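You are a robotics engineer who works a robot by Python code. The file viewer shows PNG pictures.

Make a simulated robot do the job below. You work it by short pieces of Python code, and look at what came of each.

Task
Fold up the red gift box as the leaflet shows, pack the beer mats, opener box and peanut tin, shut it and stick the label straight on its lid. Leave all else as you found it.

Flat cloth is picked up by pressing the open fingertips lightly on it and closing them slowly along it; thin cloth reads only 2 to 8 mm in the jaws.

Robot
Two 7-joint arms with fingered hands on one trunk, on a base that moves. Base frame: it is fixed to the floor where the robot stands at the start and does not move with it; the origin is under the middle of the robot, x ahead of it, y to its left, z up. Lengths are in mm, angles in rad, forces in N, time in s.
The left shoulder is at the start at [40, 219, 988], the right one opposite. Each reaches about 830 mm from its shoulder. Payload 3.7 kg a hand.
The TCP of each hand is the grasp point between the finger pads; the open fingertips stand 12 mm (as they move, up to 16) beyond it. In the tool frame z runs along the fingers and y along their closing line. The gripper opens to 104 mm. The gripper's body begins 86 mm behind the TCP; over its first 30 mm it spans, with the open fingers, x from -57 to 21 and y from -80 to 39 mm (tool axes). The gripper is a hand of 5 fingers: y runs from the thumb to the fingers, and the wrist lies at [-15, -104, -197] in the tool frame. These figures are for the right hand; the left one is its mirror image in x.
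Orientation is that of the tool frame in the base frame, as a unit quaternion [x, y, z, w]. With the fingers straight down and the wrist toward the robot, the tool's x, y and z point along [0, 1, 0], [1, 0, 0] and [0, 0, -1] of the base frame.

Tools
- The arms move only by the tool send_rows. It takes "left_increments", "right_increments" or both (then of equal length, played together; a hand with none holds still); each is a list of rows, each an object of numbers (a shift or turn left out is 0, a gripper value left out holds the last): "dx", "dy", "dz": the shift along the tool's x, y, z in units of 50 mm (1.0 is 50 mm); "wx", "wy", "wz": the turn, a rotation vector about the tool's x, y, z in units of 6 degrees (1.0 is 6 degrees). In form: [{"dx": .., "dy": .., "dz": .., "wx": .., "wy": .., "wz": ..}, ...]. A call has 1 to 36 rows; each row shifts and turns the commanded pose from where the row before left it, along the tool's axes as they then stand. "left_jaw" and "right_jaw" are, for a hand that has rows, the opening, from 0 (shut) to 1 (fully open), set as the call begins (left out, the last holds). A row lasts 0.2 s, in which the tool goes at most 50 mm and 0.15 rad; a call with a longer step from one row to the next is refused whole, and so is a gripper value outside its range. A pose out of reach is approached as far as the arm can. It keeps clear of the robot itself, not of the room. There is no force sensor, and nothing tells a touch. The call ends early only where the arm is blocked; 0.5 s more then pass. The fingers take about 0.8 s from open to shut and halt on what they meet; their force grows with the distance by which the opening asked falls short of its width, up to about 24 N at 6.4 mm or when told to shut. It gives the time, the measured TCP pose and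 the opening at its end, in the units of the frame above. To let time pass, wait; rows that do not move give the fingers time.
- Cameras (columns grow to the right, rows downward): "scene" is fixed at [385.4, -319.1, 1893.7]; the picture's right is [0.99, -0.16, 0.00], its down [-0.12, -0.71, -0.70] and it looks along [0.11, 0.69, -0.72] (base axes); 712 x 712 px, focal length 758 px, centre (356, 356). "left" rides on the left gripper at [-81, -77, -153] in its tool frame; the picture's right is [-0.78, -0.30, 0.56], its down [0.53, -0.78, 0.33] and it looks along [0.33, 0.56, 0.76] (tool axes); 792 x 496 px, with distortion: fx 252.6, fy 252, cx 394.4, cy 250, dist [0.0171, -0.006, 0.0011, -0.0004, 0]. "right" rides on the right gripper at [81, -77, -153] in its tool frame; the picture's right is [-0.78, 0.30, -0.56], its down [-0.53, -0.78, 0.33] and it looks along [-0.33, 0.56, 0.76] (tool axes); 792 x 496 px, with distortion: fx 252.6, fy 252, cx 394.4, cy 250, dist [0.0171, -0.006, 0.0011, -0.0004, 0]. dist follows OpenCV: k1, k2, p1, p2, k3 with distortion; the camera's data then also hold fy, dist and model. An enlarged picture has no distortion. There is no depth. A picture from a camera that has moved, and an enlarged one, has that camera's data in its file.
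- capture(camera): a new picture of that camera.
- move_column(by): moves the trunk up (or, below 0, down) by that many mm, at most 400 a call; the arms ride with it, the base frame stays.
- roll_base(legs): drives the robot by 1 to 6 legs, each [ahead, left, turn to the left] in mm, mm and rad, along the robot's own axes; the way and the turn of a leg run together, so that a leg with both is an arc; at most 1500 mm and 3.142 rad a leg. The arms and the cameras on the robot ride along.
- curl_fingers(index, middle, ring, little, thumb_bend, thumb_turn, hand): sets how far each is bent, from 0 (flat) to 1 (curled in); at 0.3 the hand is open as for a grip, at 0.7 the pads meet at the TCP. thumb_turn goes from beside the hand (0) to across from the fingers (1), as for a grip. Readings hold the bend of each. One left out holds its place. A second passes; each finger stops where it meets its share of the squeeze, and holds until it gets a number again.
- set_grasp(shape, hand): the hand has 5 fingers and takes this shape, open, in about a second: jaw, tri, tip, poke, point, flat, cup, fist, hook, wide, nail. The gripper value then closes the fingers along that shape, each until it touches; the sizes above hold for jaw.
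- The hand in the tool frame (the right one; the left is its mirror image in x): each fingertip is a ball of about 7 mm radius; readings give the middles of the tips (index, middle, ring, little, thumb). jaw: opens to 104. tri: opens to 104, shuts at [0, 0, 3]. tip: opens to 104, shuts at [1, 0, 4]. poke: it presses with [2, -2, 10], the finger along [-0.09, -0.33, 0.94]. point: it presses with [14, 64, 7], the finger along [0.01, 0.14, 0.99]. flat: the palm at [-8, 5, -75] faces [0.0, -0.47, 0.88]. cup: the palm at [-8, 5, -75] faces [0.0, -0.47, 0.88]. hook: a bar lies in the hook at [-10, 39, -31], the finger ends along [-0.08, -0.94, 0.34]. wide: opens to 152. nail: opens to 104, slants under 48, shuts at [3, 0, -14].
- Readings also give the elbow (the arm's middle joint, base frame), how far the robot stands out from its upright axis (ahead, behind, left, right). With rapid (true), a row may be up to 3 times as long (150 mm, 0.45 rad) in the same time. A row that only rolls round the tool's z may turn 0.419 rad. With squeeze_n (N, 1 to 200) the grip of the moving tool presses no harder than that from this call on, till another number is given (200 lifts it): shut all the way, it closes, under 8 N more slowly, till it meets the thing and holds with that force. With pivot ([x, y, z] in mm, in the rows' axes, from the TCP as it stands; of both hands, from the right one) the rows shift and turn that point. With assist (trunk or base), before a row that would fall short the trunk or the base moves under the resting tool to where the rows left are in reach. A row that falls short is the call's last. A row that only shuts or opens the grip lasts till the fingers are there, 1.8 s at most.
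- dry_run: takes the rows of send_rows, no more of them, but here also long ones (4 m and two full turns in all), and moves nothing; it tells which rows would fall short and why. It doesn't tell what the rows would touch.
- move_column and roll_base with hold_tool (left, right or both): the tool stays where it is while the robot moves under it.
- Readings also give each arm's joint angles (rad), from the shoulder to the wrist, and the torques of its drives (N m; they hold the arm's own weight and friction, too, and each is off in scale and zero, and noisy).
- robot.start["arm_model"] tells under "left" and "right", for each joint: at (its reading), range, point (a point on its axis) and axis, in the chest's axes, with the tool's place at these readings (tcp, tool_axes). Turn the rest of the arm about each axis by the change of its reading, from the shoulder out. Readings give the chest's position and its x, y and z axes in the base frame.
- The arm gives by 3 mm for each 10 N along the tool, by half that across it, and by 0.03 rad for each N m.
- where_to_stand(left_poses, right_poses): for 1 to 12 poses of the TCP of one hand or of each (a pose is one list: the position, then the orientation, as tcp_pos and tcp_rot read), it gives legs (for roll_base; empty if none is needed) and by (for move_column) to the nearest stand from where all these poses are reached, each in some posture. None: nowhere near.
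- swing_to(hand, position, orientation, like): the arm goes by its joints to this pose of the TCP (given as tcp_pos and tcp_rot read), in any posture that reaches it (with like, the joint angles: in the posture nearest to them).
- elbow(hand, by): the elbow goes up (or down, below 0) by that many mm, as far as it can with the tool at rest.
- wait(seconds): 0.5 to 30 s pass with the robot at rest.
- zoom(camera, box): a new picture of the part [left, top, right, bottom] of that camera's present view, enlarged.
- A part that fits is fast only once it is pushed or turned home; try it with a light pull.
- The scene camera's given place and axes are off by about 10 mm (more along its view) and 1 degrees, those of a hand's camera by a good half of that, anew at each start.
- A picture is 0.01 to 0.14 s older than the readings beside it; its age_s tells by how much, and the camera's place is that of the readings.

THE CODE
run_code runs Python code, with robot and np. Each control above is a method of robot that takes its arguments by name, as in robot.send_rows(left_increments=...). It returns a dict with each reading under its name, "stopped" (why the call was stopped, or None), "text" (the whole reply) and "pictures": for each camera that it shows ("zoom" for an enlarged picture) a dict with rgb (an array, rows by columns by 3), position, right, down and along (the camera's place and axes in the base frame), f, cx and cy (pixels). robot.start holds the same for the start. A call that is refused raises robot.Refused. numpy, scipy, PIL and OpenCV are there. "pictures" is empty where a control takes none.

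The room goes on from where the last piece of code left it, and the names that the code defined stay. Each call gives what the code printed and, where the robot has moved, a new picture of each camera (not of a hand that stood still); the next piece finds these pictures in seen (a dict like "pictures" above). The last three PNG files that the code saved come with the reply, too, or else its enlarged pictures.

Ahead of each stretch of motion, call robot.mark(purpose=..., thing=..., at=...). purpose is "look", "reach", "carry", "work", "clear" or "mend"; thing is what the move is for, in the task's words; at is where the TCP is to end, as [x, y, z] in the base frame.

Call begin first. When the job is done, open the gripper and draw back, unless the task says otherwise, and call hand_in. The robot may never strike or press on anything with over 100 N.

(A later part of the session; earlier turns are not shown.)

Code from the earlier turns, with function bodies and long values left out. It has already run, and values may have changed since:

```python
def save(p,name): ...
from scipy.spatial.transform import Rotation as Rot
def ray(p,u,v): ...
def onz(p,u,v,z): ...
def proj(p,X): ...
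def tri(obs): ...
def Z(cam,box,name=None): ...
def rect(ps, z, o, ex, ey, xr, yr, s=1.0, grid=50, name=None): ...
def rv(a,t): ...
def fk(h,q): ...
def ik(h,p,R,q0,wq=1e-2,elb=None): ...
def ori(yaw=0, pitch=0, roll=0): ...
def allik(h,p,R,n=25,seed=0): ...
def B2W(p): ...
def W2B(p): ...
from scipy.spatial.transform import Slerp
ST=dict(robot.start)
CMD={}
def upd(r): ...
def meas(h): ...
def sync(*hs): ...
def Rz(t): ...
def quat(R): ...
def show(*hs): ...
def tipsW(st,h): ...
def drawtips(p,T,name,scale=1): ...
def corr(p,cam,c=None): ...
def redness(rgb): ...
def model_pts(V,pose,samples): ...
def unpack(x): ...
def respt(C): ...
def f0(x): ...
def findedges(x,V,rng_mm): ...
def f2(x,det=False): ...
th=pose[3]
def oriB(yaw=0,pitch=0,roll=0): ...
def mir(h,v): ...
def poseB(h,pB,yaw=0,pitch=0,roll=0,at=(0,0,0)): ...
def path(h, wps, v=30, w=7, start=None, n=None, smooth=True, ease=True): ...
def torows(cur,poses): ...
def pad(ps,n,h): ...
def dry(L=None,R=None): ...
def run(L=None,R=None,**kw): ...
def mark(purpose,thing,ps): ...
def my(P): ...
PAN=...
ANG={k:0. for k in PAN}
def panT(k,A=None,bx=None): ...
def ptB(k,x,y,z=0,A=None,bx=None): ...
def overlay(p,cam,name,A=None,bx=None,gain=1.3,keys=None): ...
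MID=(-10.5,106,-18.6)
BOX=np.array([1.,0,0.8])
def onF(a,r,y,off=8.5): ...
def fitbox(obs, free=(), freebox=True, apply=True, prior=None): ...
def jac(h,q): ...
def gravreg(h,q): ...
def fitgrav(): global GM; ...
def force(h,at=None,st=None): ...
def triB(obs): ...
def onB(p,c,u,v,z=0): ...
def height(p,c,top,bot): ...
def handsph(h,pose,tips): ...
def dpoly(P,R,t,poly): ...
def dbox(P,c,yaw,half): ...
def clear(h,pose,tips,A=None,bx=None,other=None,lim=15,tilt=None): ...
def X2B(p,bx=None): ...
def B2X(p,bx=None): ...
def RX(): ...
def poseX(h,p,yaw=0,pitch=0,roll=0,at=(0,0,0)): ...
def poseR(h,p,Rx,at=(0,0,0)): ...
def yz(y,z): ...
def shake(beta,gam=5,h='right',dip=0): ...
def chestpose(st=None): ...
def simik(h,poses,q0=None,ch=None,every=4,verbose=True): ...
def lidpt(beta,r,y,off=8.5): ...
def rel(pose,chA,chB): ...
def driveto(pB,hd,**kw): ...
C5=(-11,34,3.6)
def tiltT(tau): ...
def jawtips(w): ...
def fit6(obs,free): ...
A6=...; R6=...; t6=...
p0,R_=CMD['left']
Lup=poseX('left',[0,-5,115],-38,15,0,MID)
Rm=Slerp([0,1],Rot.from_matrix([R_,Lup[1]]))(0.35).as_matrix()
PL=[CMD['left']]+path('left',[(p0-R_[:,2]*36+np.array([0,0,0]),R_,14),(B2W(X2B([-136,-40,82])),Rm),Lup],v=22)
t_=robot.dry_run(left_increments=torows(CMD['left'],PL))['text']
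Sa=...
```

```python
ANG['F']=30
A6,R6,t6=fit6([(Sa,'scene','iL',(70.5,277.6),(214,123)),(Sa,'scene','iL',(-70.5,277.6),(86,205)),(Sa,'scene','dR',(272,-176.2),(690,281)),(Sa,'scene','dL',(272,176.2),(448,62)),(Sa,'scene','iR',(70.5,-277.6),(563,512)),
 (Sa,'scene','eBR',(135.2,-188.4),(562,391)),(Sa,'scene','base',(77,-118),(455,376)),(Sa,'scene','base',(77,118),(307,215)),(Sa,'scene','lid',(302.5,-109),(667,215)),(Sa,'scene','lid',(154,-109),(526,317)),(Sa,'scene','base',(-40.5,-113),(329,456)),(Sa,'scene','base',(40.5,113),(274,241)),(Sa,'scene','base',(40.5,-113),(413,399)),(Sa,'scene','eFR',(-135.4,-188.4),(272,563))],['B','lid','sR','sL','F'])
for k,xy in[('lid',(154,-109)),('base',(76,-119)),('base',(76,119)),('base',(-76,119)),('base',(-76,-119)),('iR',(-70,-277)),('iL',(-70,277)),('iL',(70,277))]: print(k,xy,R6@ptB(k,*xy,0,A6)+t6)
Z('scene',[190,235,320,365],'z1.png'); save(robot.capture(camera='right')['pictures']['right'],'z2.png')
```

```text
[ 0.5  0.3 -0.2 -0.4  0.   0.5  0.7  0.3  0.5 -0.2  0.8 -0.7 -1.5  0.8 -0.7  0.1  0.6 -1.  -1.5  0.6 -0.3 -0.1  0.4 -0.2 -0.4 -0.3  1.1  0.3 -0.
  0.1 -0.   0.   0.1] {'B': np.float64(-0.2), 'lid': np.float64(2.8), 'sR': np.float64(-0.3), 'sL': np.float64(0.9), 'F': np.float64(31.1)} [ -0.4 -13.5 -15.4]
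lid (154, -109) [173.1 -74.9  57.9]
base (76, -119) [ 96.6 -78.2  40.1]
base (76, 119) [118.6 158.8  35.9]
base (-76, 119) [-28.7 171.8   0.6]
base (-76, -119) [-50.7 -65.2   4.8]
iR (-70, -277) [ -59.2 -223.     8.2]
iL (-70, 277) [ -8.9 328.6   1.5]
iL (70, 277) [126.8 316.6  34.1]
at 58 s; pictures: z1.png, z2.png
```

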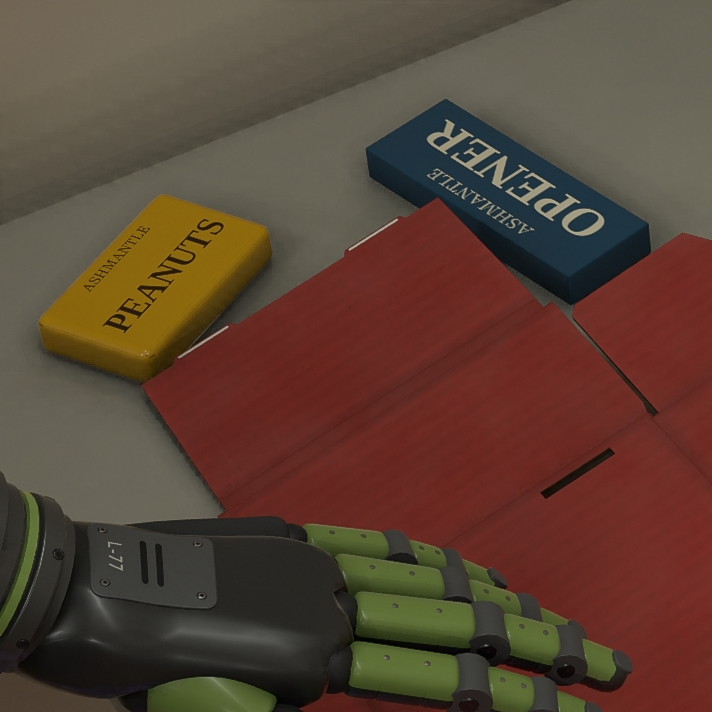

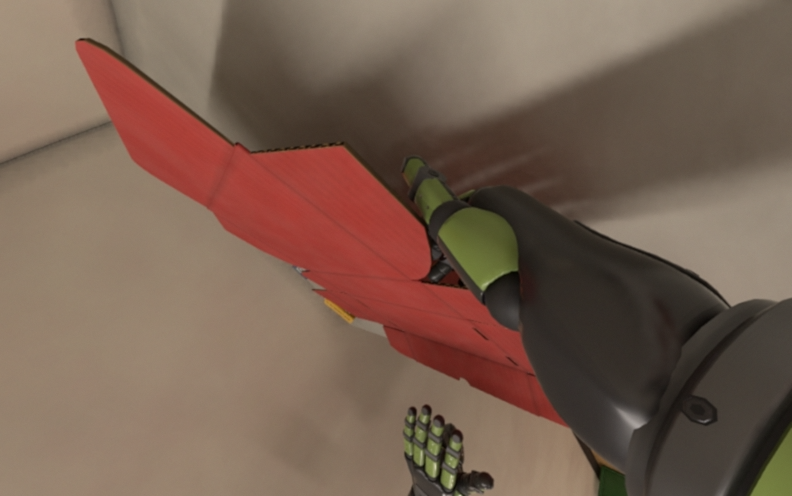

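```python
BOX[:]=[36,46,-5.3]
PL=path('left',[poseX('left',[2,-8,45],-28,8,0,MID),(*poseX('left',[4,-10,22],-28,8,0,MID),10),(*poseX('left',[6,-10,-8],-28,8,0,MID),5)],v=22)
print(clear('left',PL[-1],'flat',lim=20)); simik('left',PL[-1:])
mark('work','red gift box',PL)
run(PL,None); show(); force('left'); force('right')
Sa=Z('scene',[180,200,500,520]); ANG['B']=33; overlay(Sa,'scene','z1.png')
```

```text
base/f0:-10 F/thumb:-10 table/tip1:-16
   0 [0.42, 0.59, -0.7, 1.86, 0.83, -0.99, -0.14] e0.0 elb [-417.  286.   97.] wr [-151.  167.  140.]
left tcpB [-46.4  82.6 -31.4] err [ 3.9 -0.3  9.8] rot err [-1.3 -2.9  0.1] w 0.0 bend [0.0, 0.0, 0.0, 0.01, 0.32, 0.0]
   q [0.41, 0.613, -0.695, 1.878, 0.833, -0.932, -0.134] elbowB [-423.9  292.4  100. ] tq [3.94, 4.1, 0.93, 0.19, -0.06, -1.99, 0.09]
   tipsB [[22.8, 22.2, 13.0], [45.4, 35.2, 12.1], [48.6, 59.2, 12.9], [39.7, 92.0, 19.1], [-29.9, 21.9, 24.8]]
right tcpB [188.2 -95.4  89.2] err [ 0.2  0.3 -1.5] rot err [-0.1 -0.5 -0.2] w 50.9 bend [0.5, 0.5, 0.5, 0.5, 0.33, 0.15]
   q [0.967, 0.501, -0.735, 0.77, 1.944, -1.239, 1.389] elbowB [ -93.3 -399.8  189.2] tq [20.9, 2.8, 6.26, 6.59, 1.98, -0.07, -0.15]
   tipsB [[200.1, -84.4, 59.9], [185.9, -87.9, 55.2], [170.1, -92.6, 50.3], [152.5, -107.6, 41.4], [247.9, -124.8, 39.1]]
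t 60.9 base [66.6, 328.9, 0.778] chest [71.7, 328.9, 1118.2]
left pushes with (B) [  1.2  -0.9 -13.6] resid [-0.3 -1.   0.7  0.2  0.  -0.1  0. ]
right pushes with (B) [-1.8 -0.2  6.2] resid [ 0.   0.2  0.1  0.7 -0.2 -0.   0.1]
at 61 s; pictures: scene, left, z1.png
```

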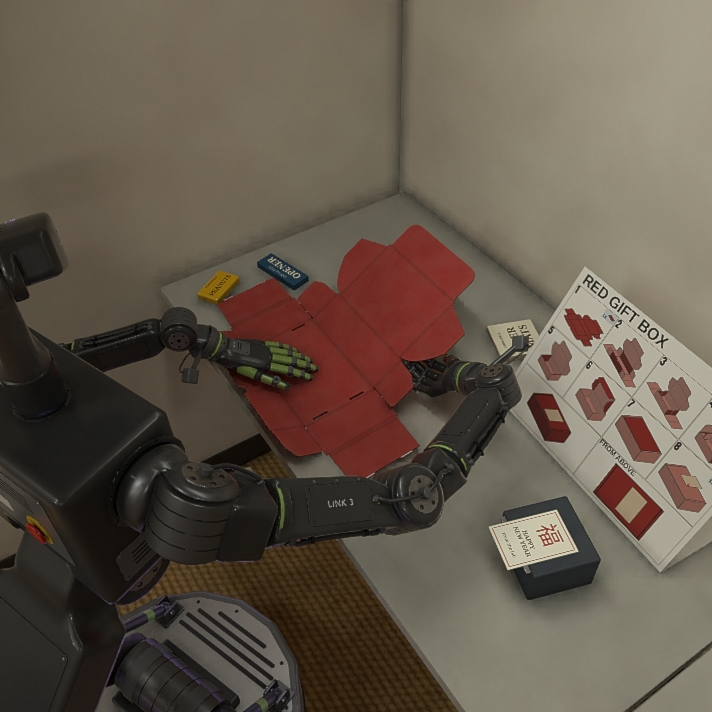

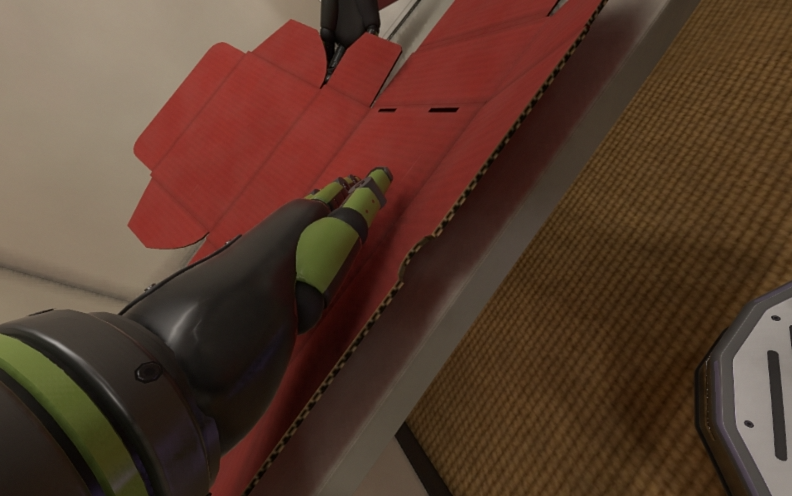

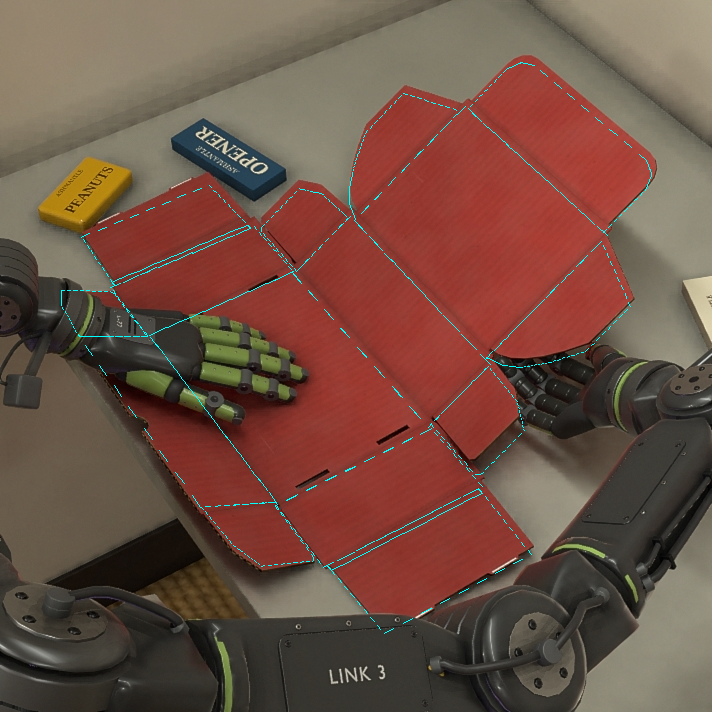

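```python
def tipsnow(h): return [mir(h,t) for t in ST[h+'_fingertips']]
def touch(h,pose,tips,keys,nB,A=None,bx=None,skip=()):
    # slide the hand along nB (frame B, towards the panels) from far back till it touches
    P,r,nm=handsph(h,pose,tips); Ts=[(panT(k,A,bx),PAN[k][3]) for k in keys]; s=-60.
    for it in range(60):
        D=np.array([dpoly(P+nB*s,*T,poly)-r-1.2 for T,poly in Ts]); d=D.min()
        if d<0.15 or s>60: break
        s+=d
    i,j=np.unravel_index(D.argmin(),D.shape); R,t=Ts[i][0]
    return (pose[0]+Rz(th)@nB*s,pose[1]),'%s on %s at %s s=%.0f'%(nm[j],keys[i],((P[j]+nB*s-t)@R)[:2].round(0),s)
def nrm(k,A=None,bx=None): return panT(k,A,bx)[0][:,2]
W=[]
for b,r_,ro,dp in[(36,105,25,0),(48,118,44,0),(62,130,60,0),(78,140,76,3),(95,145,90,10),(110,148,98,17),(123,150,104,22),(135,150,108,26)]:
    A=dict(ANG);A['B']=b
    p0=poseR('right',lidpt(b,r_,-108 if b<40 else -98),shake(ro,11,dip=dp),C5)
    p,txt=touch('right',p0,'c5',['B','lid','dR','eBR'],nrm('B',A),A); W.append(p)
    print(b,txt,'|',clear('right',p,'c5',A,lim=10,other=('left',meas('left'),tipsnow('left'))),'| L:',clear('left',meas('left'),tipsnow('left'),A,lim=10))
PR=path('right',W,v=9,w=5); simik('right',PR); dry(None,PR); print(B2X(W2B(CMD['right'][0])),B2X(W2B(W[0][0])))
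```

```text
36 palm on eBR at [ 148. -185.] s=-22 | eBR/palm:0 dR/thumb:9 table/f2:-3 | L: base/tip1:3 F/thumb:-4 table/tip1:5
48 thumb on dR at [ 229. -184.] s=-23 | eBR/palm:8 dR/thumb:0 | L: base/tip1:3 F/thumb:-4 table/tip1:5
62 thumb on dR at [ 241. -184.] s=-24 | dR/thumb:0 | L: base/tip1:3 F/thumb:-4 table/tip1:5
78 thumb on dR at [ 252. -192.] s=-32 | dR/thumb:0 | L: base/tip1:3 F/thumb:-4 table/tip1:5
95 thumb on dR at [ 270. -188.] s=-34 | dR/thumb:0 | L: base/tip1:3 F/thumb:-4 table/tip1:5
110 palm on dR at [ 271. -193.] s=-19 | dR/palm:0 | L: base/tip1:3 F/thumb:-4 table/tip1:5
123 palm on dR at [ 223. -184.] s=-11 | lid/tip2:8 dR/palm:0 | L: base/tip1:3 F/thumb:-4 table/tip1:5
135 tip3 on dR at [ 199. -127.] s=-7 | lid/tip2:2 dR/tip3:0 | L: base/tip1:3 F/thumb:-4 table/tip1:5
   0 [0.94, 0.51, -0.73, 0.82, 1.94, -1.18, 1.4] e0.0 elb [ -96. -402.  180.] wr [ 181. -308.  151.]
   4 [0.76, 0.56, -0.68, 1.09, 1.85, -0.79, 1.38] e0.0 elb [-128. -425.  145.] wr [ 134. -293.  124.]
   8 [0.68, 0.59, -0.64, 1.29, 1.76, -0.62, 1.23] e0.0 elb [-142. -440.  136.] wr [ 106. -283.  138.]
   12 [0.61, 0.64, -0.62, 1.46, 1.67, -0.48, 1.1] e0.0 elb [-156. -457.  131.] wr [  77. -280.  151.]
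   16 [0.58, 0.7, -0.64, 1.63, 1.5, -0.38, 1.08] e0.0 elb [-165. -476.  134.] wr [  47. -276.  167.]
   20 [0.53, 0.74, -0.62, 1.8, 1.2, -0.39, 1.2] e0.0 elb [-176. -490.  134.] wr [  14. -272.  184.]
   24 [0.45, 0.74, -0.57, 1.94, 0.98, -0.47, 1.29] e0.0 elb [-191. -495.  125.] wr [ -19. -268.  194.]
   28 [0.38, 0.74, -0.54, 2.06, 0.83, -0.54, 1.32] e0.0 elb [-205. -500.  118.] wr [ -51. -264.  199.]
   32 [0.31, 0.74, -0.55, 2.16, 0.7, -0.58, 1.31] e0.0 elb [-220. -505.  112.] wr [ -81. -260.  195.]
   36 [0.25, 0.74, -0.56, 2.21, 0.61, -0.61, 1.29] e0.0 elb [-233. -507.  106.] wr [-104. -256.  185.]
right 37 every row is in reach
right fingertips at the last pose, as now bent (base frame): [[440.0, 630.0, 912.0], [448.0, 626.0, 900.0], [459.0, 622.0, 887.0], [472.0, 606.0, 876.0], [467.0, 618.0, 971.0]]
[ 164.4 -127.1   90.7] [ 175.1 -118.    72.2]
at 62 s; pictures: scene, left
```

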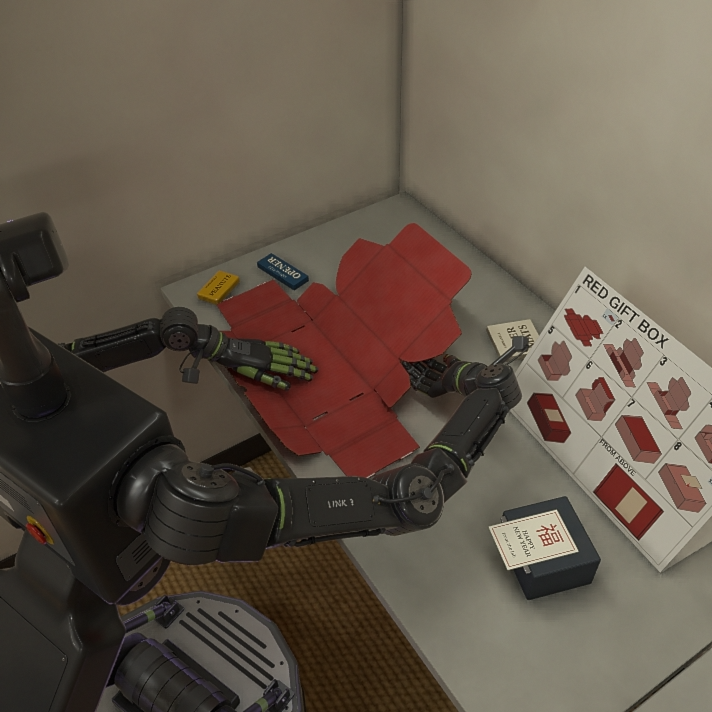

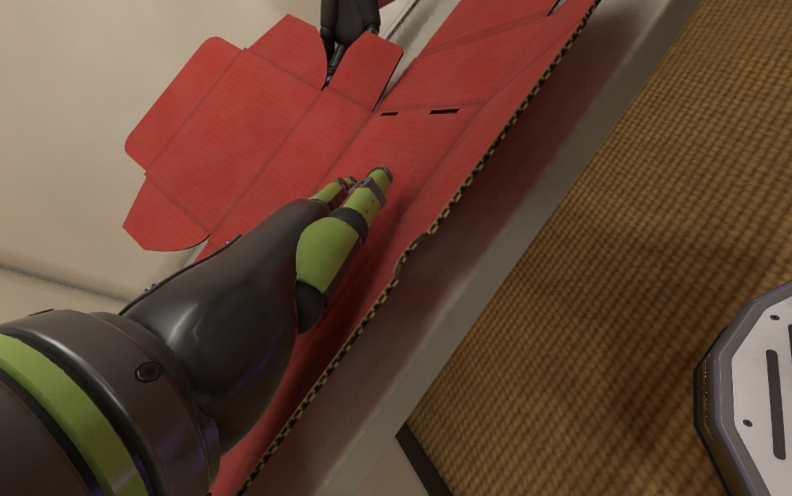

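```python
W=[]
for b,r_,ro,dp,g,y in[(48,112,38,0,16,-112),(62,122,56,0,24,-106),(78,134,72,3,28,-103),(95,142,88,9,28,-103),(110,146,99,15,25,-101),(123,148,108,20,22,-99),(135,148,115,24,20,-97)]:
    A=dict(ANG);A['B']=b
    p0=poseR('right',lidpt(b,r_,y),shake(ro,g,dip=dp),C5)
    p,txt=touch('right',p0,'c5',['B','lid','dR','eBR'],nrm('B',A),A)
    if b<50: p=(p0[0]*.7+p[0]*.3,p[1])
    W.append(p)
    print(b,txt,'|',clear('right',p,'c5',A,lim=10,other=('left',meas('left'),tipsnow('left'))))
PR=path('right',W,v=9,w=5); simik('right',PR); dry(None,PR)
A=dict(ANG);A['B']=135;A['lid']=8;print(clear('left',meas('left'),tipsnow('left'),A,lim=40))
```

```text
48 tip3 on eBR at [ 151. -127.] s=-2 | B/tip3:5 lid/tip1:1 eBR/tip3:-1 dR/tip2:-1
62 tip1 on lid at [ 198. -106.] s=-0 | B/tip3:6 lid/tip1:0 eBR/tip3:7 dR/tip2:0
78 tip1 on lid at [ 210. -103.] s=-0 | lid/tip1:0 dR/tip2:1
95 tip1 on lid at [ 218. -103.] s=-0 | lid/tip1:0 dR/tip2:0
110 tip2 on lid at [ 206. -109.] s=-1 | lid/tip2:0 dR/tip2:0
123 tip2 on lid at [ 209. -108.] s=-1 | lid/tip2:0 dR/tip2:0
135 tip2 on lid at [ 209. -106.] s=-2 | lid/tip2:0 dR/tip2:1
   0 [0.94, 0.52, -0.73, 0.84, 1.94, -1.19, 1.4] e0.0 elb [ -97. -405.  180.] wr [ 180. -310.  156.]
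   4 [0.71, 0.61, -0.62, 1.21, 1.9, -0.84, 1.31] e0.0 elb [-137. -443.  143.] wr [ 123. -307.  141.]
   8 [0.6, 0.56, -0.47, 1.27, 1.97, -0.81, 0.92] e0.0 elb [-157. -438.  119.] wr [ 106. -308.  128.]
   12 [0.56, 0.56, -0.42, 1.37, 1.97, -0.83, 0.69] e0.0 elb [-165. -441.  114.] wr [  94. -306.  143.]
   16 [0.52, 0.62, -0.43, 1.55, 1.88, -0.78, 0.61] e0.0 elb [-175. -460.  115.] wr [  68. -303.  166.]
   20 [0.47, 0.7, -0.46, 1.74, 1.72, -0.7, 0.63] e0.0 elb [-186. -483.  121.] wr [  31. -296.  185.]
   24 [0.42, 0.76, -0.51, 1.92, 1.48, -0.61, 0.72] e0.0 elb [-197. -502.  126.] wr [ -11. -285.  195.]
   28 [0.35, 0.78, -0.53, 2.05, 1.23, -0.58, 0.79] e0.0 elb [-212. -510.  122.] wr [ -49. -276.  191.]
   31 [0.3, 0.77, -0.54, 2.1, 1.1, -0.57, 0.78] e0.0 elb [-222. -512.  116.] wr [ -69. -270.  182.]
right 32 every row is in reach
right fingertips at the last pose, as now bent (base frame): [[437.0, 629.0, 907.0], [446.0, 626.0, 896.0], [458.0, 624.0, 883.0], [475.0, 611.0, 873.0], [462.0, 621.0, 968.0]]
base/tip1:3 F/thumb:-4 B/tip2:29 lid/tip3:34 tuck/wrist:20 eFL/palm:26 table/tip1:5
at 62 s; pictures: scene
```

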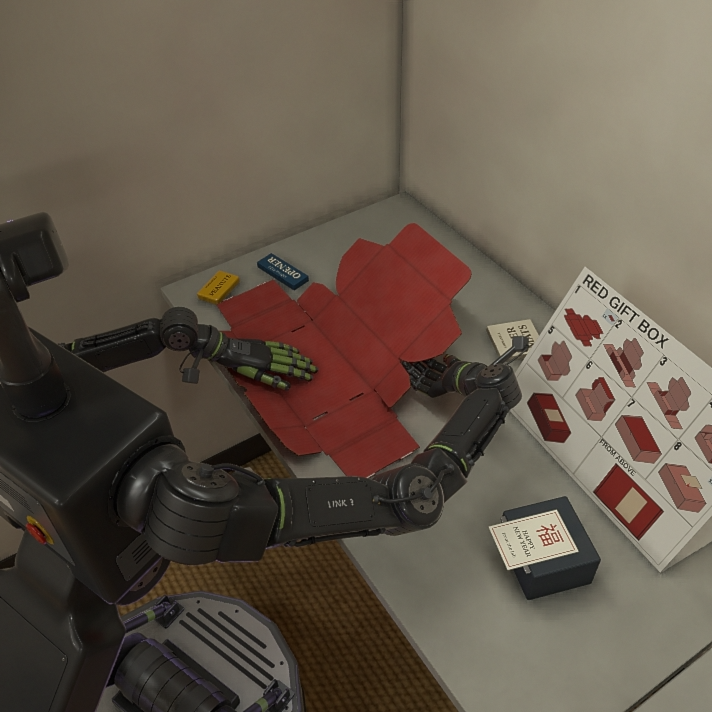

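```python
PL=path('left',[poseX('left',[6,-10,-14],-28,8,0,MID)],n=2)
PR=[CMD['right']]+PR
mark('work','red gift box',PR)
run(PL,PR); show(); force('left'); force('right')
Sa=Z('scene',[180,200,500,520]); ANG['B']=135; overlay(Sa,'scene','z1.png')
```

```text
left tcpB [-47.3  81.6 -35.6] err [ 3.  -1.3 11.6] rot err [-1.6 -3.2  0.1] w 0.0 bend [0.0, 0.0, 0.01, 0.01, 0.32, 0.0]
   q [0.405, 0.609, -0.696, 1.864, 0.834, -0.915, -0.145] elbowB [-423.8  288.4   95.9] tq [2.56, 5.51, 0.2, -0.83, -0.2, -2.87, 0.0]
   tipsB [[20.7, 22.3, 7.0], [42.3, 36.2, 4.7], [46.7, 59.0, 7.9], [38.5, 91.3, 15.4], [-31.2, 21.3, 21.1]]
right tcpB [-29.1 -60.  116.7] err [-1.4  0.5  0.1] rot err [-0.  -0.3 -0.2] w 51.1 bend [0.5, 0.51, 0.51, 0.5, 0.33, 0.15]
   q [0.314, 0.789, -0.565, 2.096, 1.101, -0.548, 0.791] elbowB [-223.  -513.6  123.3] tq [9.17, 6.12, 4.89, 4.92, 0.19, 0.76, -0.17]
   tipsB [[-3.0, -41.4, 126.6], [3.4, -49.7, 113.1], [10.3, -58.0, 102.0], [22.4, -75.9, 91.0], [15.5, -60.1, 187.1]]
t 69.0 base [66.6, 328.9, 0.778] chest [69.7, 327.1, 1118.7]
left pushes with (B) [ -2.1   0.9 -15.3] resid [-0.  -1.   0.7  0.1 -0.  -0.2 -0. ]
right pushes with (B) [-3.4 -3.9 -0.1] resid [ 0.8  0.1 -0.  -0.2  0.1 -0.1  0.1]
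at 69 s; pictures: scene, right, left, z1.png
```

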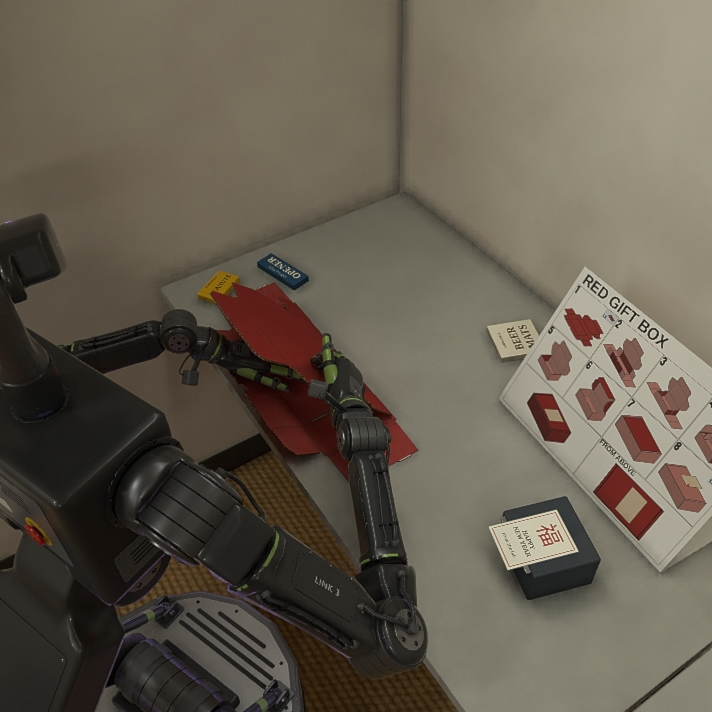

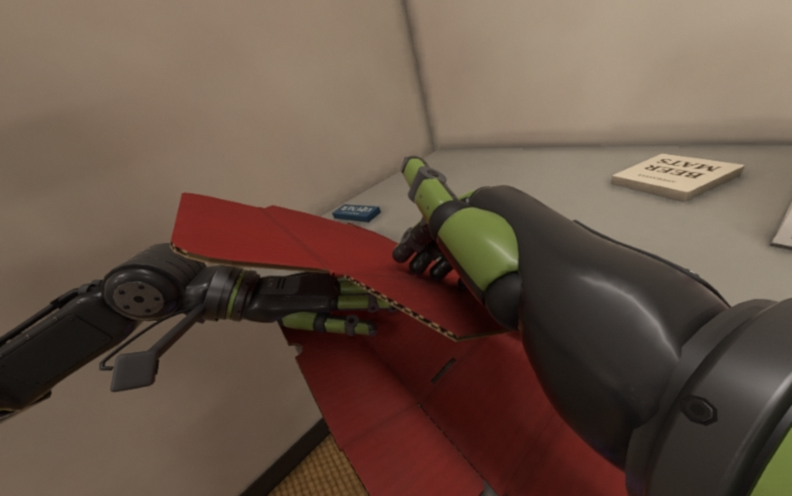

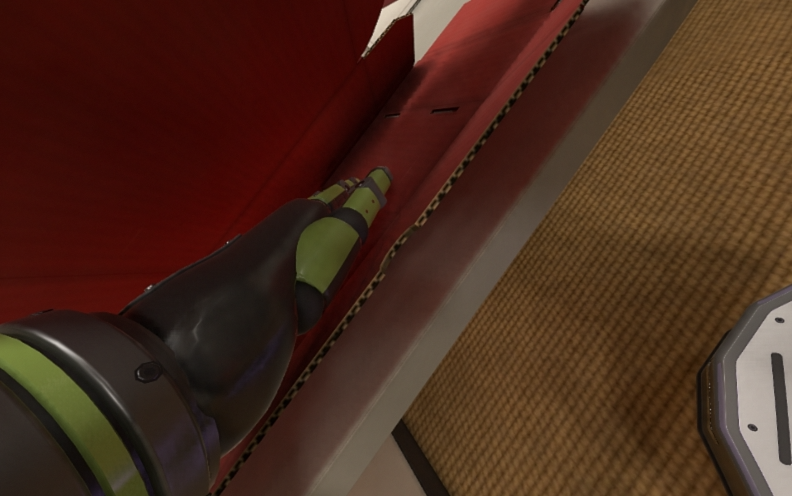

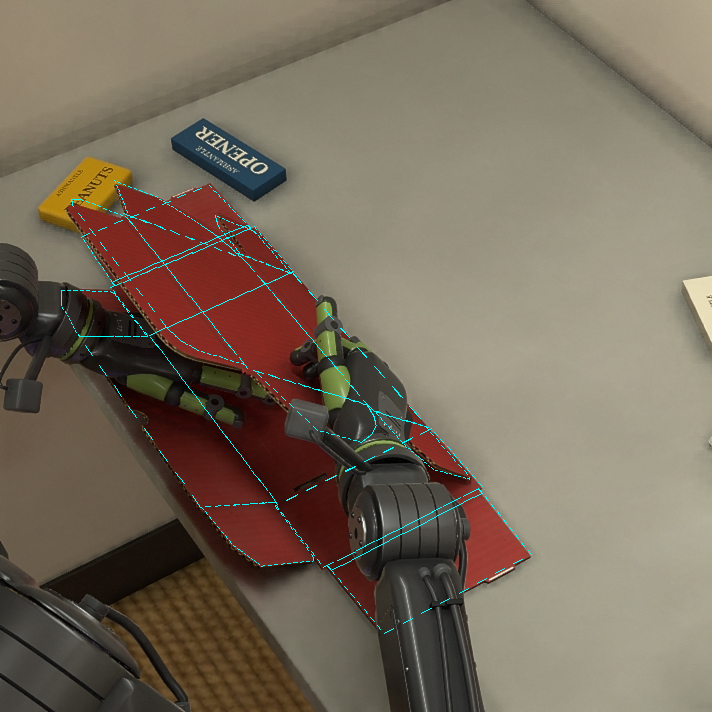

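```python
PR=path('right',[W[5],W[4],W[3],W[2]],v=20,w=7)
mark('clear','red gift box',PR)
run(None,PR); show('right')
Sa=Z('scene',[180,160,500,480]); ANG['B']=90; overlay(Sa,'scene','z1.png')
```

```text
right tcpB [114.8 -83.4 148.7] err [ 1.5 -0.6 -1.7] rot err [ 0.  -0.3 -0.4] w 51.1 bend [0.5, 0.5, 0.5, 0.5, 0.33, 0.15]
   q [0.55, 0.571, -0.422, 1.395, 1.981, -0.826, 0.607] elbowB [-169.9 -444.8  113.9] tq [15.16, 4.47, 5.06, 5.81, 0.87, 0.28, -0.37]
   tipsB [[143.9, -67.2, 144.9], [139.5, -68.0, 128.9], [136.9, -71.6, 113.7], [134.2, -82.5, 92.2], [193.2, -105.3, 166.6]]
t 72.1 base [66.6, 328.9, 0.778] chest [70.2, 327.3, 1118.7]
at 72 s; pictures: scene, right, z1.png
```

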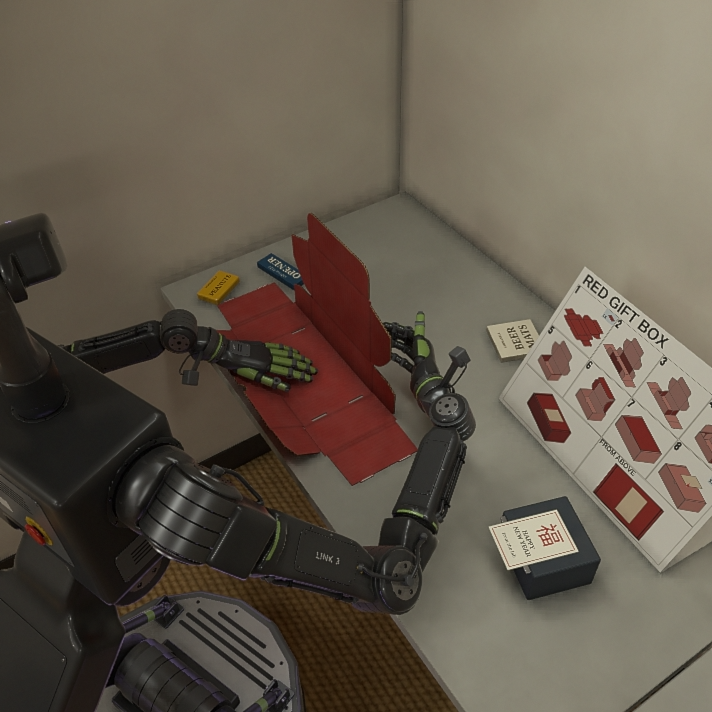

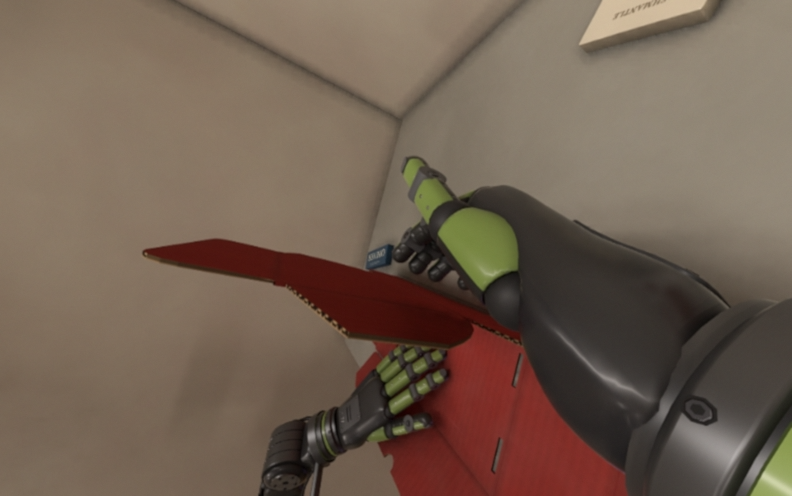

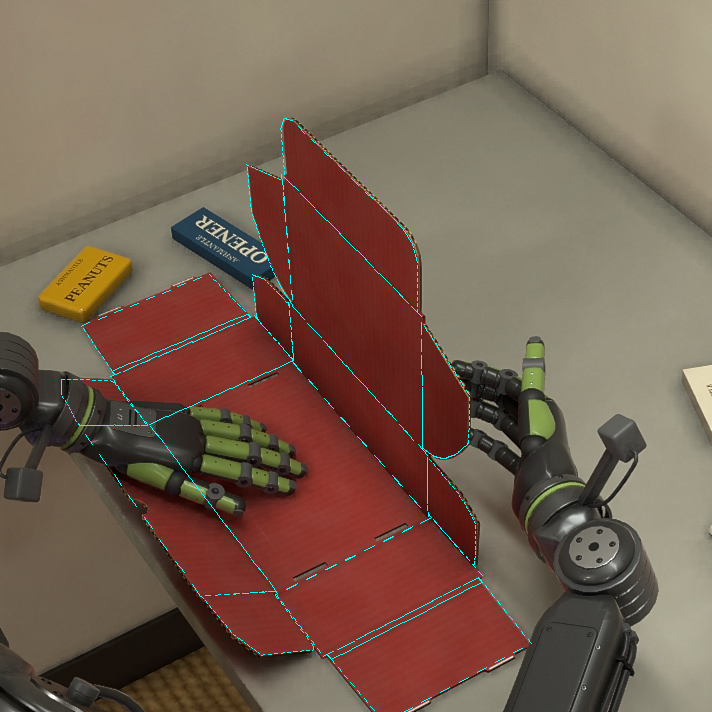

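```python
ANG['B']=90; ANG['F']=29
BX2=np.array([-83,-100,-4.6])
Ld=poseB('left',X2B([6,-10,-6],BX2),-28+BX2[2],8,0,MID)
Rside=poseB('right',[-60,-400,150],60,10,0,MID)
PR=path('right',[poseR('right',[112,-215,150],shake(70,20,dip=10),C5),Rside],v=26,w=7)
PL=[poseX('left',[6,-10,-8],-28,8,0,MID)]*3; PL=PL+path('left',[Ld],start=PL[-1],v=11)
n=max(len(PL),len(PR)); 
for i in range(0,n,2):
    f=np.linalg.norm((pad(PL,n,'left')[i][0]-PL[0][0])[:2])/np.linalg.norm((Ld[0]-PL[0][0])[:2]); bx=BOX*(1-f)+BX2*f
    print(i,round(f,2),clear('right',pad(PR,n,'right')[i],'c5',bx=bx,lim=40))
simik('right',PR); simik('left',PL,every=8); dry(PL,PR)
```

```text
0 0.0 B/tip3:33 lid/tip2:28 eBR/tip3:32 dR/tip3:25
2 0.0 dR/tip2:27
4 0.08 
6 0.19 
8 0.31 
10 0.42 
12 0.53 
14 0.64 
16 0.75 
18 0.86 
20 0.97 
   0 [0.54, 0.62, -0.42, 1.44, 1.97, -0.81, 0.66] e0.0 elb [-171. -458.  120.] wr [  85. -317.  156.]
   4 [0.41, 0.94, -0.34, 1.67, 1.95, -0.77, 0.86] e0.0 elb [-205. -547.  166.] wr [  48. -405.  210.]
   8 [0.3, 1.09, -0.14, 1.64, 2.05, -1.03, 0.38] e0.0 elb [-227. -583.  199.] wr [  45. -484.  249.]
   12 [-0.09, 1.18, 0.31, 1.73, 2.04, -1.21, -0.03] e0.0 elb [-274. -613.  219.] wr [   3. -542.  285.]
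   16 [-0.4, 0.96, 0.83, 1.92, 1.85, -1.5, -0.39] e0.0 elb [-342. -605.  176.] wr [ -77. -583.  301.]
   20 [-0.58, 0.68, 1.16, 2.1, 1.76, -1.69, -0.86] e0.0 elb [-423. -572.  136.] wr [-175. -609.  289.]
   0 [0.43, 0.6, -0.71, 1.85, 0.84, -0.98, -0.13] e0.0 elb [-417.  287.  100.] wr [-151.  167.  140.]
   8 [0.34, 0.57, -0.74, 2.01, 0.66, -1.03, 0.01] e0.0 elb [-434.  271.   84.] wr [-188.  122.  140.]
   16 [0.2, 0.47, -0.82, 2.18, 0.38, -1.14, 0.16] e0.0 elb [-458.  236.   58.] wr [-242.   56.  141.]
   21 [0.13, 0.4, -0.9, 2.25, 0.22, -1.2, 0.21] e0.0 elb [-473.  209.   44.] wr [-272.   19.  142.]
left 22 every row is in reach
left fingertips at the last pose, as now bent (base frame): [[390.0, 509.0, 781.0], [402.0, 532.0, 778.0], [394.0, 554.0, 781.0], [372.0, 578.0, 790.0], [346.0, 483.0, 799.0]]
right 21 every row is in reach
right fingertips at the last pose, as now bent (base frame): [[537.0, 218.0, 896.0], [554.0, 218.0, 896.0], [570.0, 218.0, 900.0], [591.0, 215.0, 912.0], [502.0, 233.0, 950.0]]
at 72 s; pictures: scene
```

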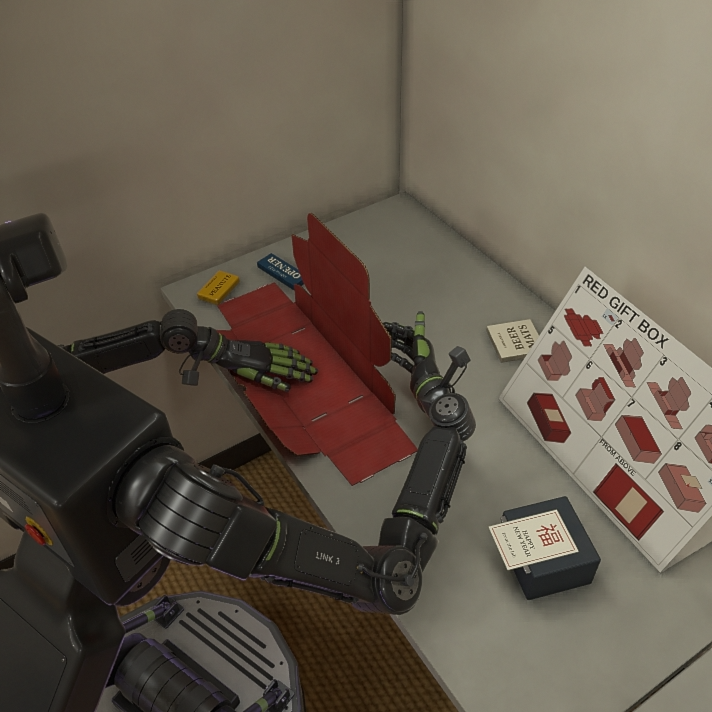

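```python
Rside=poseB('right',[60,-300,150],70,25,35,C5)
PR=path('right',[poseR('right',[112,-205,145],shake(70,20,dip=10),C5),Rside],v=22,w=6)
n=max(len(PL),len(PR)); 
for i in range(0,n,2):
    f=np.linalg.norm((pad(PL,n,'left')[i][0]-PL[0][0])[:2])/np.linalg.norm((Ld[0]-PL[0][0])[:2]); bx=BOX*(1-f)+BX2*f
    print(i,round(f,2),clear('right',pad(PR,n,'right')[i],'c5',bx=bx,lim=40))
simik('right',PR); dry(None,PR)
```

```text
0 0.0 B/tip3:32 lid/tip2:27 eBR/tip3:31 dR/tip3:24
2 0.0 dR/tip2:26
4 0.08 dR/tip1:38
6 0.19 
8 0.31 
10 0.42 
12 0.53 
14 0.64 
16 0.75 
18 0.86 
20 0.97 
   0 [0.54, 0.61, -0.43, 1.44, 1.97, -0.81, 0.66] e0.0 elb [-171. -457.  119.] wr [  84. -316.  154.]
   4 [0.43, 0.9, -0.37, 1.66, 1.92, -0.74, 0.89] e0.0 elb [-200. -538.  160.] wr [  50. -390.  202.]
   8 [0.38, 0.93, -0.2, 1.55, 2.06, -1.01, 0.38] e0.0 elb [-208. -547.  163.] wr [  65. -451.  213.]
   12 [0.38, 0.96, -0.1, 1.47, 2.11, -1.25, -0.04] e0.0 elb [-210. -555.  172.] wr [  72. -497.  229.]
   16 [0.34, 1.0, -0.02, 1.47, 2.11, -1.4, -0.41] e0.0 elb [-218. -565.  179.] wr [  65. -521.  244.]
   18 [0.3, 1.01, 0.01, 1.51, 2.1, -1.43, -0.54] e0.0 elb [-224. -570.  180.] wr [  58. -523.  249.]
right 19 every row is in reach
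right fingertips at the last pose, as now bent (base frame): [[599.0, 428.0, 940.0], [613.0, 430.0, 931.0], [629.0, 431.0, 925.0], [653.0, 430.0, 922.0], [603.0, 428.0, 1006.0]]
at 72 s; pictures: scene
```

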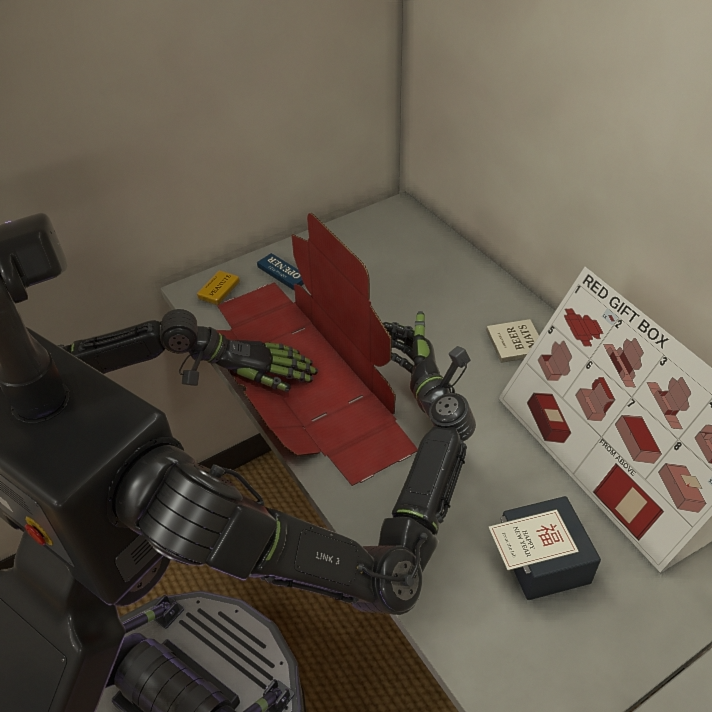

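```python
mark('carry','red gift box',PL)
run(PL,PR); show(); force('left')
BOX[:]=BX2
Sa=Z('scene',[180,250,500,570]); overlay(Sa,'scene','z1.png')
```

```text
left tcpB [-167.   -64.7  -31.1] err [ 2.7 -0.6  8.1] rot err [-1.1 -1.9  0.2] w 0.0 bend [0.0, 0.0, 0.01, 0.01, 0.32, 0.0]
   q [0.122, 0.414, -0.897, 2.262, 0.204, -1.175, 0.223] elbowB [-479.3  213.1   45.2] tq [1.05, 1.42, 0.03, 2.63, 1.07, -0.76, -0.13]
   tipsB [[-97.2, -123.5, 9.2], [-75.8, -110.0, 6.6], [-71.7, -86.3, 9.9], [-80.2, -54.2, 17.9], [-148.7, -125.2, 24.7]]
right tcpB [  35.4 -324.9  144.9] err [ 0.9  0.2 -2.3] rot err [-0.2 -0.3 -0.2] w 51.1 bend [0.5, 0.5, 0.5, 0.5, 0.33, 0.15]
   q [0.295, 1.023, 0.0, 1.506, 2.112, -1.417, -0.55] elbowB [-225.4 -569.7  185. ] tq [9.55, 11.88, 6.1, 3.65, 1.0, 0.44, -0.21]
   tipsB [[47.3, -295.6, 156.2], [60.6, -300.4, 147.5], [74.2, -306.4, 142.0], [94.4, -319.2, 138.1], [49.8, -297.1, 222.1]]
t 77.0 base [66.6, 328.9, 0.778] chest [69.6, 328.0, 1119.9]
left pushes with (B) [-3.  -1.6 -8.5] resid [-0.7 -0.4  0.7 -0.1  0.1  0.  -0. ]
at 77 s; pictures: scene, right, left, z1.png
```

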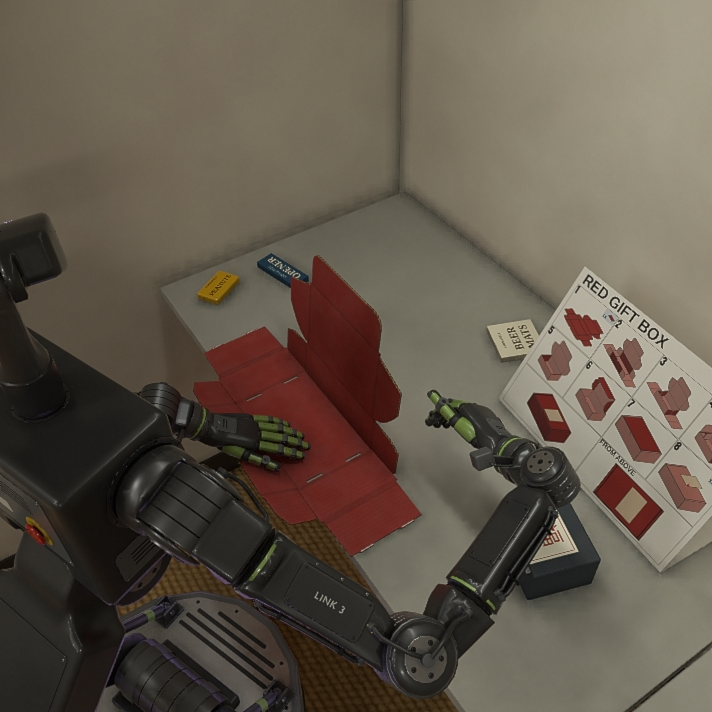

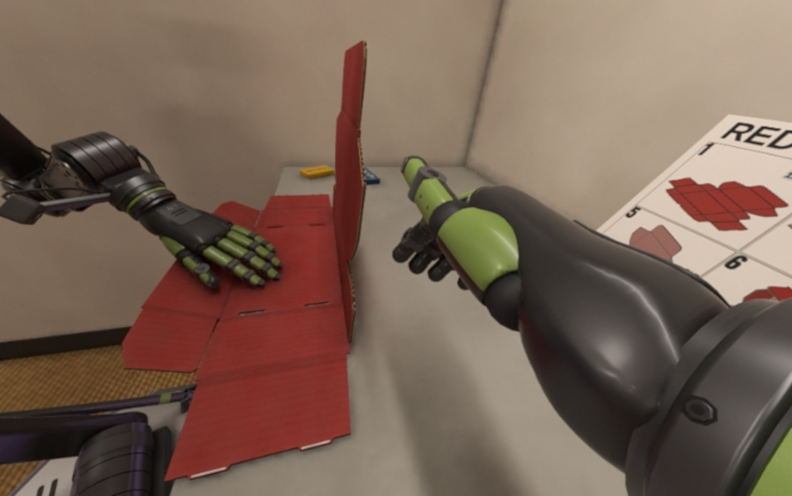

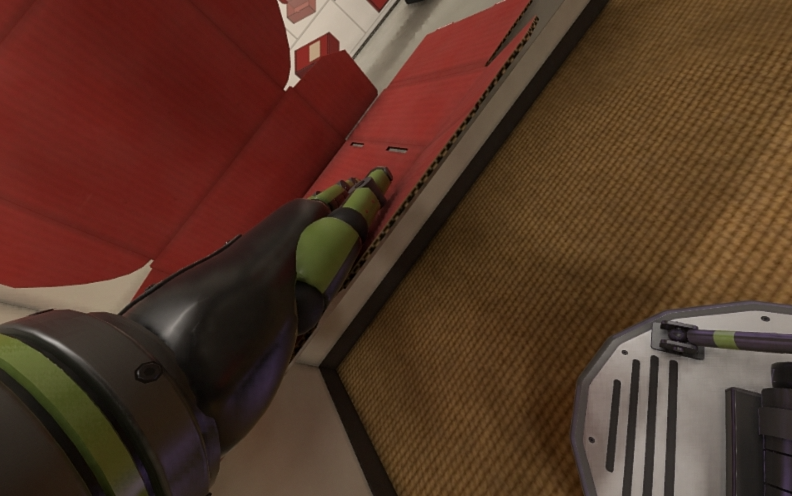

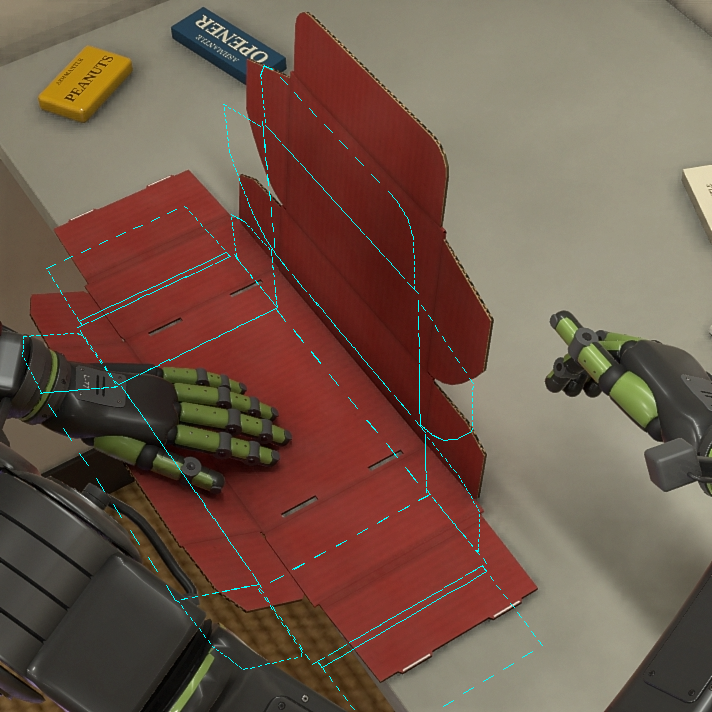

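```python
Rc=seen['right']
fitbox([(Sa,'scene','iL',(70.5,277.6),(190,170)),(Sa,'scene','iL',(-70.5,277.6),(54,230)),(Sa,'scene','iR',(70.5,-277.6),(537,590)),(Sa,'scene','iR',(-70.5,-277.6),(384,682)),
 (Sa,'scene','dL',(272,176.2,0),(250,62)),(Sa,'scene','dR',(272,-176.2,0),(492,318)),(Sa,'scene','eBL',(135.2,188.4,0),(241,176)),(Sa,'scene','eBR',(135.2,-188.4,0),(486,454)),(Sa,'scene','lid',(302.5,-109,0),(444,234)),(Sa,'scene','eFR',(-135.4,-188.4),(248,610)),
 (Rc,'right','iR',(70.5,-277.6),(350,434)),(Rc,'right','iR',(-70.5,-277.6),(166,478)),(Rc,'right','eFR',(-135.4,-188.4),(126,367))],free=['F','B','lid','eBR','dR'],prior=np.array([0,0,0,0,0,.05,.05,.05]))
def edgeX(y): return -114+0.08*y
for k,xy in[('iL',(-70.5,277)),('iR',(-70.5,-277)),('base',(-76,0))]:
    p=ptB(k,*xy); print(k,p,'overhang',edgeX(p[1])-p[0])
overlay(Rc,'right','z1.png')
```

```text
box [-53.  -62.2  -4.7] {'F': np.float64(28.7), 'B': np.float64(85.4), 'lid': np.float64(-1.5), 'eBR': np.float64(-2.4), 'dR': np.float64(0.1)} res [-0.  -0.3  0.4 -0.9  1.5 -1.  -1.6 -0.  -1.2 -2.9  0.8  1.9 -0.5 -1.2  0.4  0.7 -0.  -0.6  0.4  0.1  0.9 -1.  -0.3  1.7 -1.7 -0.3]
iL [-100.8  219.6    0.9] overhang 4.403282033481318
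iR [-145.8 -332.6    0.9] overhang 5.145560849252064
base [-128.8  -56.1    0.9] overhang 10.291988450020014
at 77 s; pictures: z1.png
```

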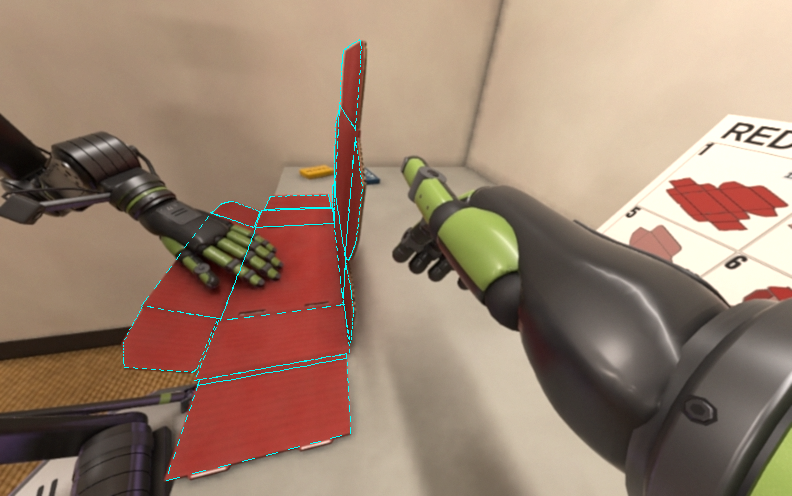

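```python
standB=X2B([-500,-40,0]); hd=th+np.radians(BOX[2]); chN=(np.r_[B2W(standB)[:2],1117.],Rz(hd)); chO=(np.r_[ST['robot x, y, heading'][:2],1117.],Rz(ST['robot x, y, heading'][2]))
Lw=poseX('left',[20,165,75],-68,0,0,MID); Lw0=rel(Lw,chN,chO)
PL=path('left',[poseX('left',[-22,-40,50],-30,8,0,MID),Lw0],v=32)
for i,p in enumerate(PL):
    c=clear('left',p,'flat',lim=22)
    if c: print(i,c)
q=simik('left',PL); simik('left',[Lw],q0=q,ch=chN)
for f in np.linspace(0,1,6):
    a=np.arctan2(chO[1][1,0],chO[1][0,0])*(1-f)+hd*f; ch=(chO[0]*(1-f)+chN[0]*f,Rz(a))
    print(round(f,1),clear('left',rel(Lw0,chO,ch),'flat',lim=40),'|',clear('right',rel(CMD['right'],chO,ch),'c5',lim=50))
dry(PL)
```

```text
0 base/tip1:3 F/thumb:3 table/tip1:5
   0 [0.16, 0.4, -0.89, 2.29, 0.25, -1.26, 0.22] e0.0 elb [-463.  213.   48.] wr [-271.   22.  160.]
   4 [0.32, 0.52, -0.73, 2.37, 0.62, -1.39, 0.13] e0.0 elb [-432.  259.   77.] wr [-250.   79.  220.]
   8 [0.4, 0.77, -0.5, 2.21, 1.1, -1.31, -0.19] e0.0 elb [-448.  325.  130.] wr [-212.  190.  242.]
   12 [0.54, 0.89, -0.36, 1.7, 1.48, -1.43, -0.79] e0.0 elb [-442.  356.  173.] wr [-160.  357.  253.]
   13 [0.58, 0.89, -0.36, 1.6, 1.5, -1.46, -0.88] e0.0 elb [-435.  358.  178.] wr [-153.  381.  254.]
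   0 [0.58, 0.89, -0.36, 1.61, 1.51, -1.47, -0.87] e0.0 elb [-349.  383.  175.] wr [-78. 303. 254.]
0.0  | dR/tip0:47
0.2  | 
0.4  | 
0.6  | 
0.8  | 
1.0 eBL/tip2:37 | 
left 14 every row is in reach
left fingertips at the last pose, as now bent (base frame): [[275.0, 823.0, 864.0], [293.0, 840.0, 859.0], [293.0, 864.0, 864.0], [282.0, 893.0, 876.0], [227.0, 812.0, 887.0]]
at 77 s; pictures: scene
```

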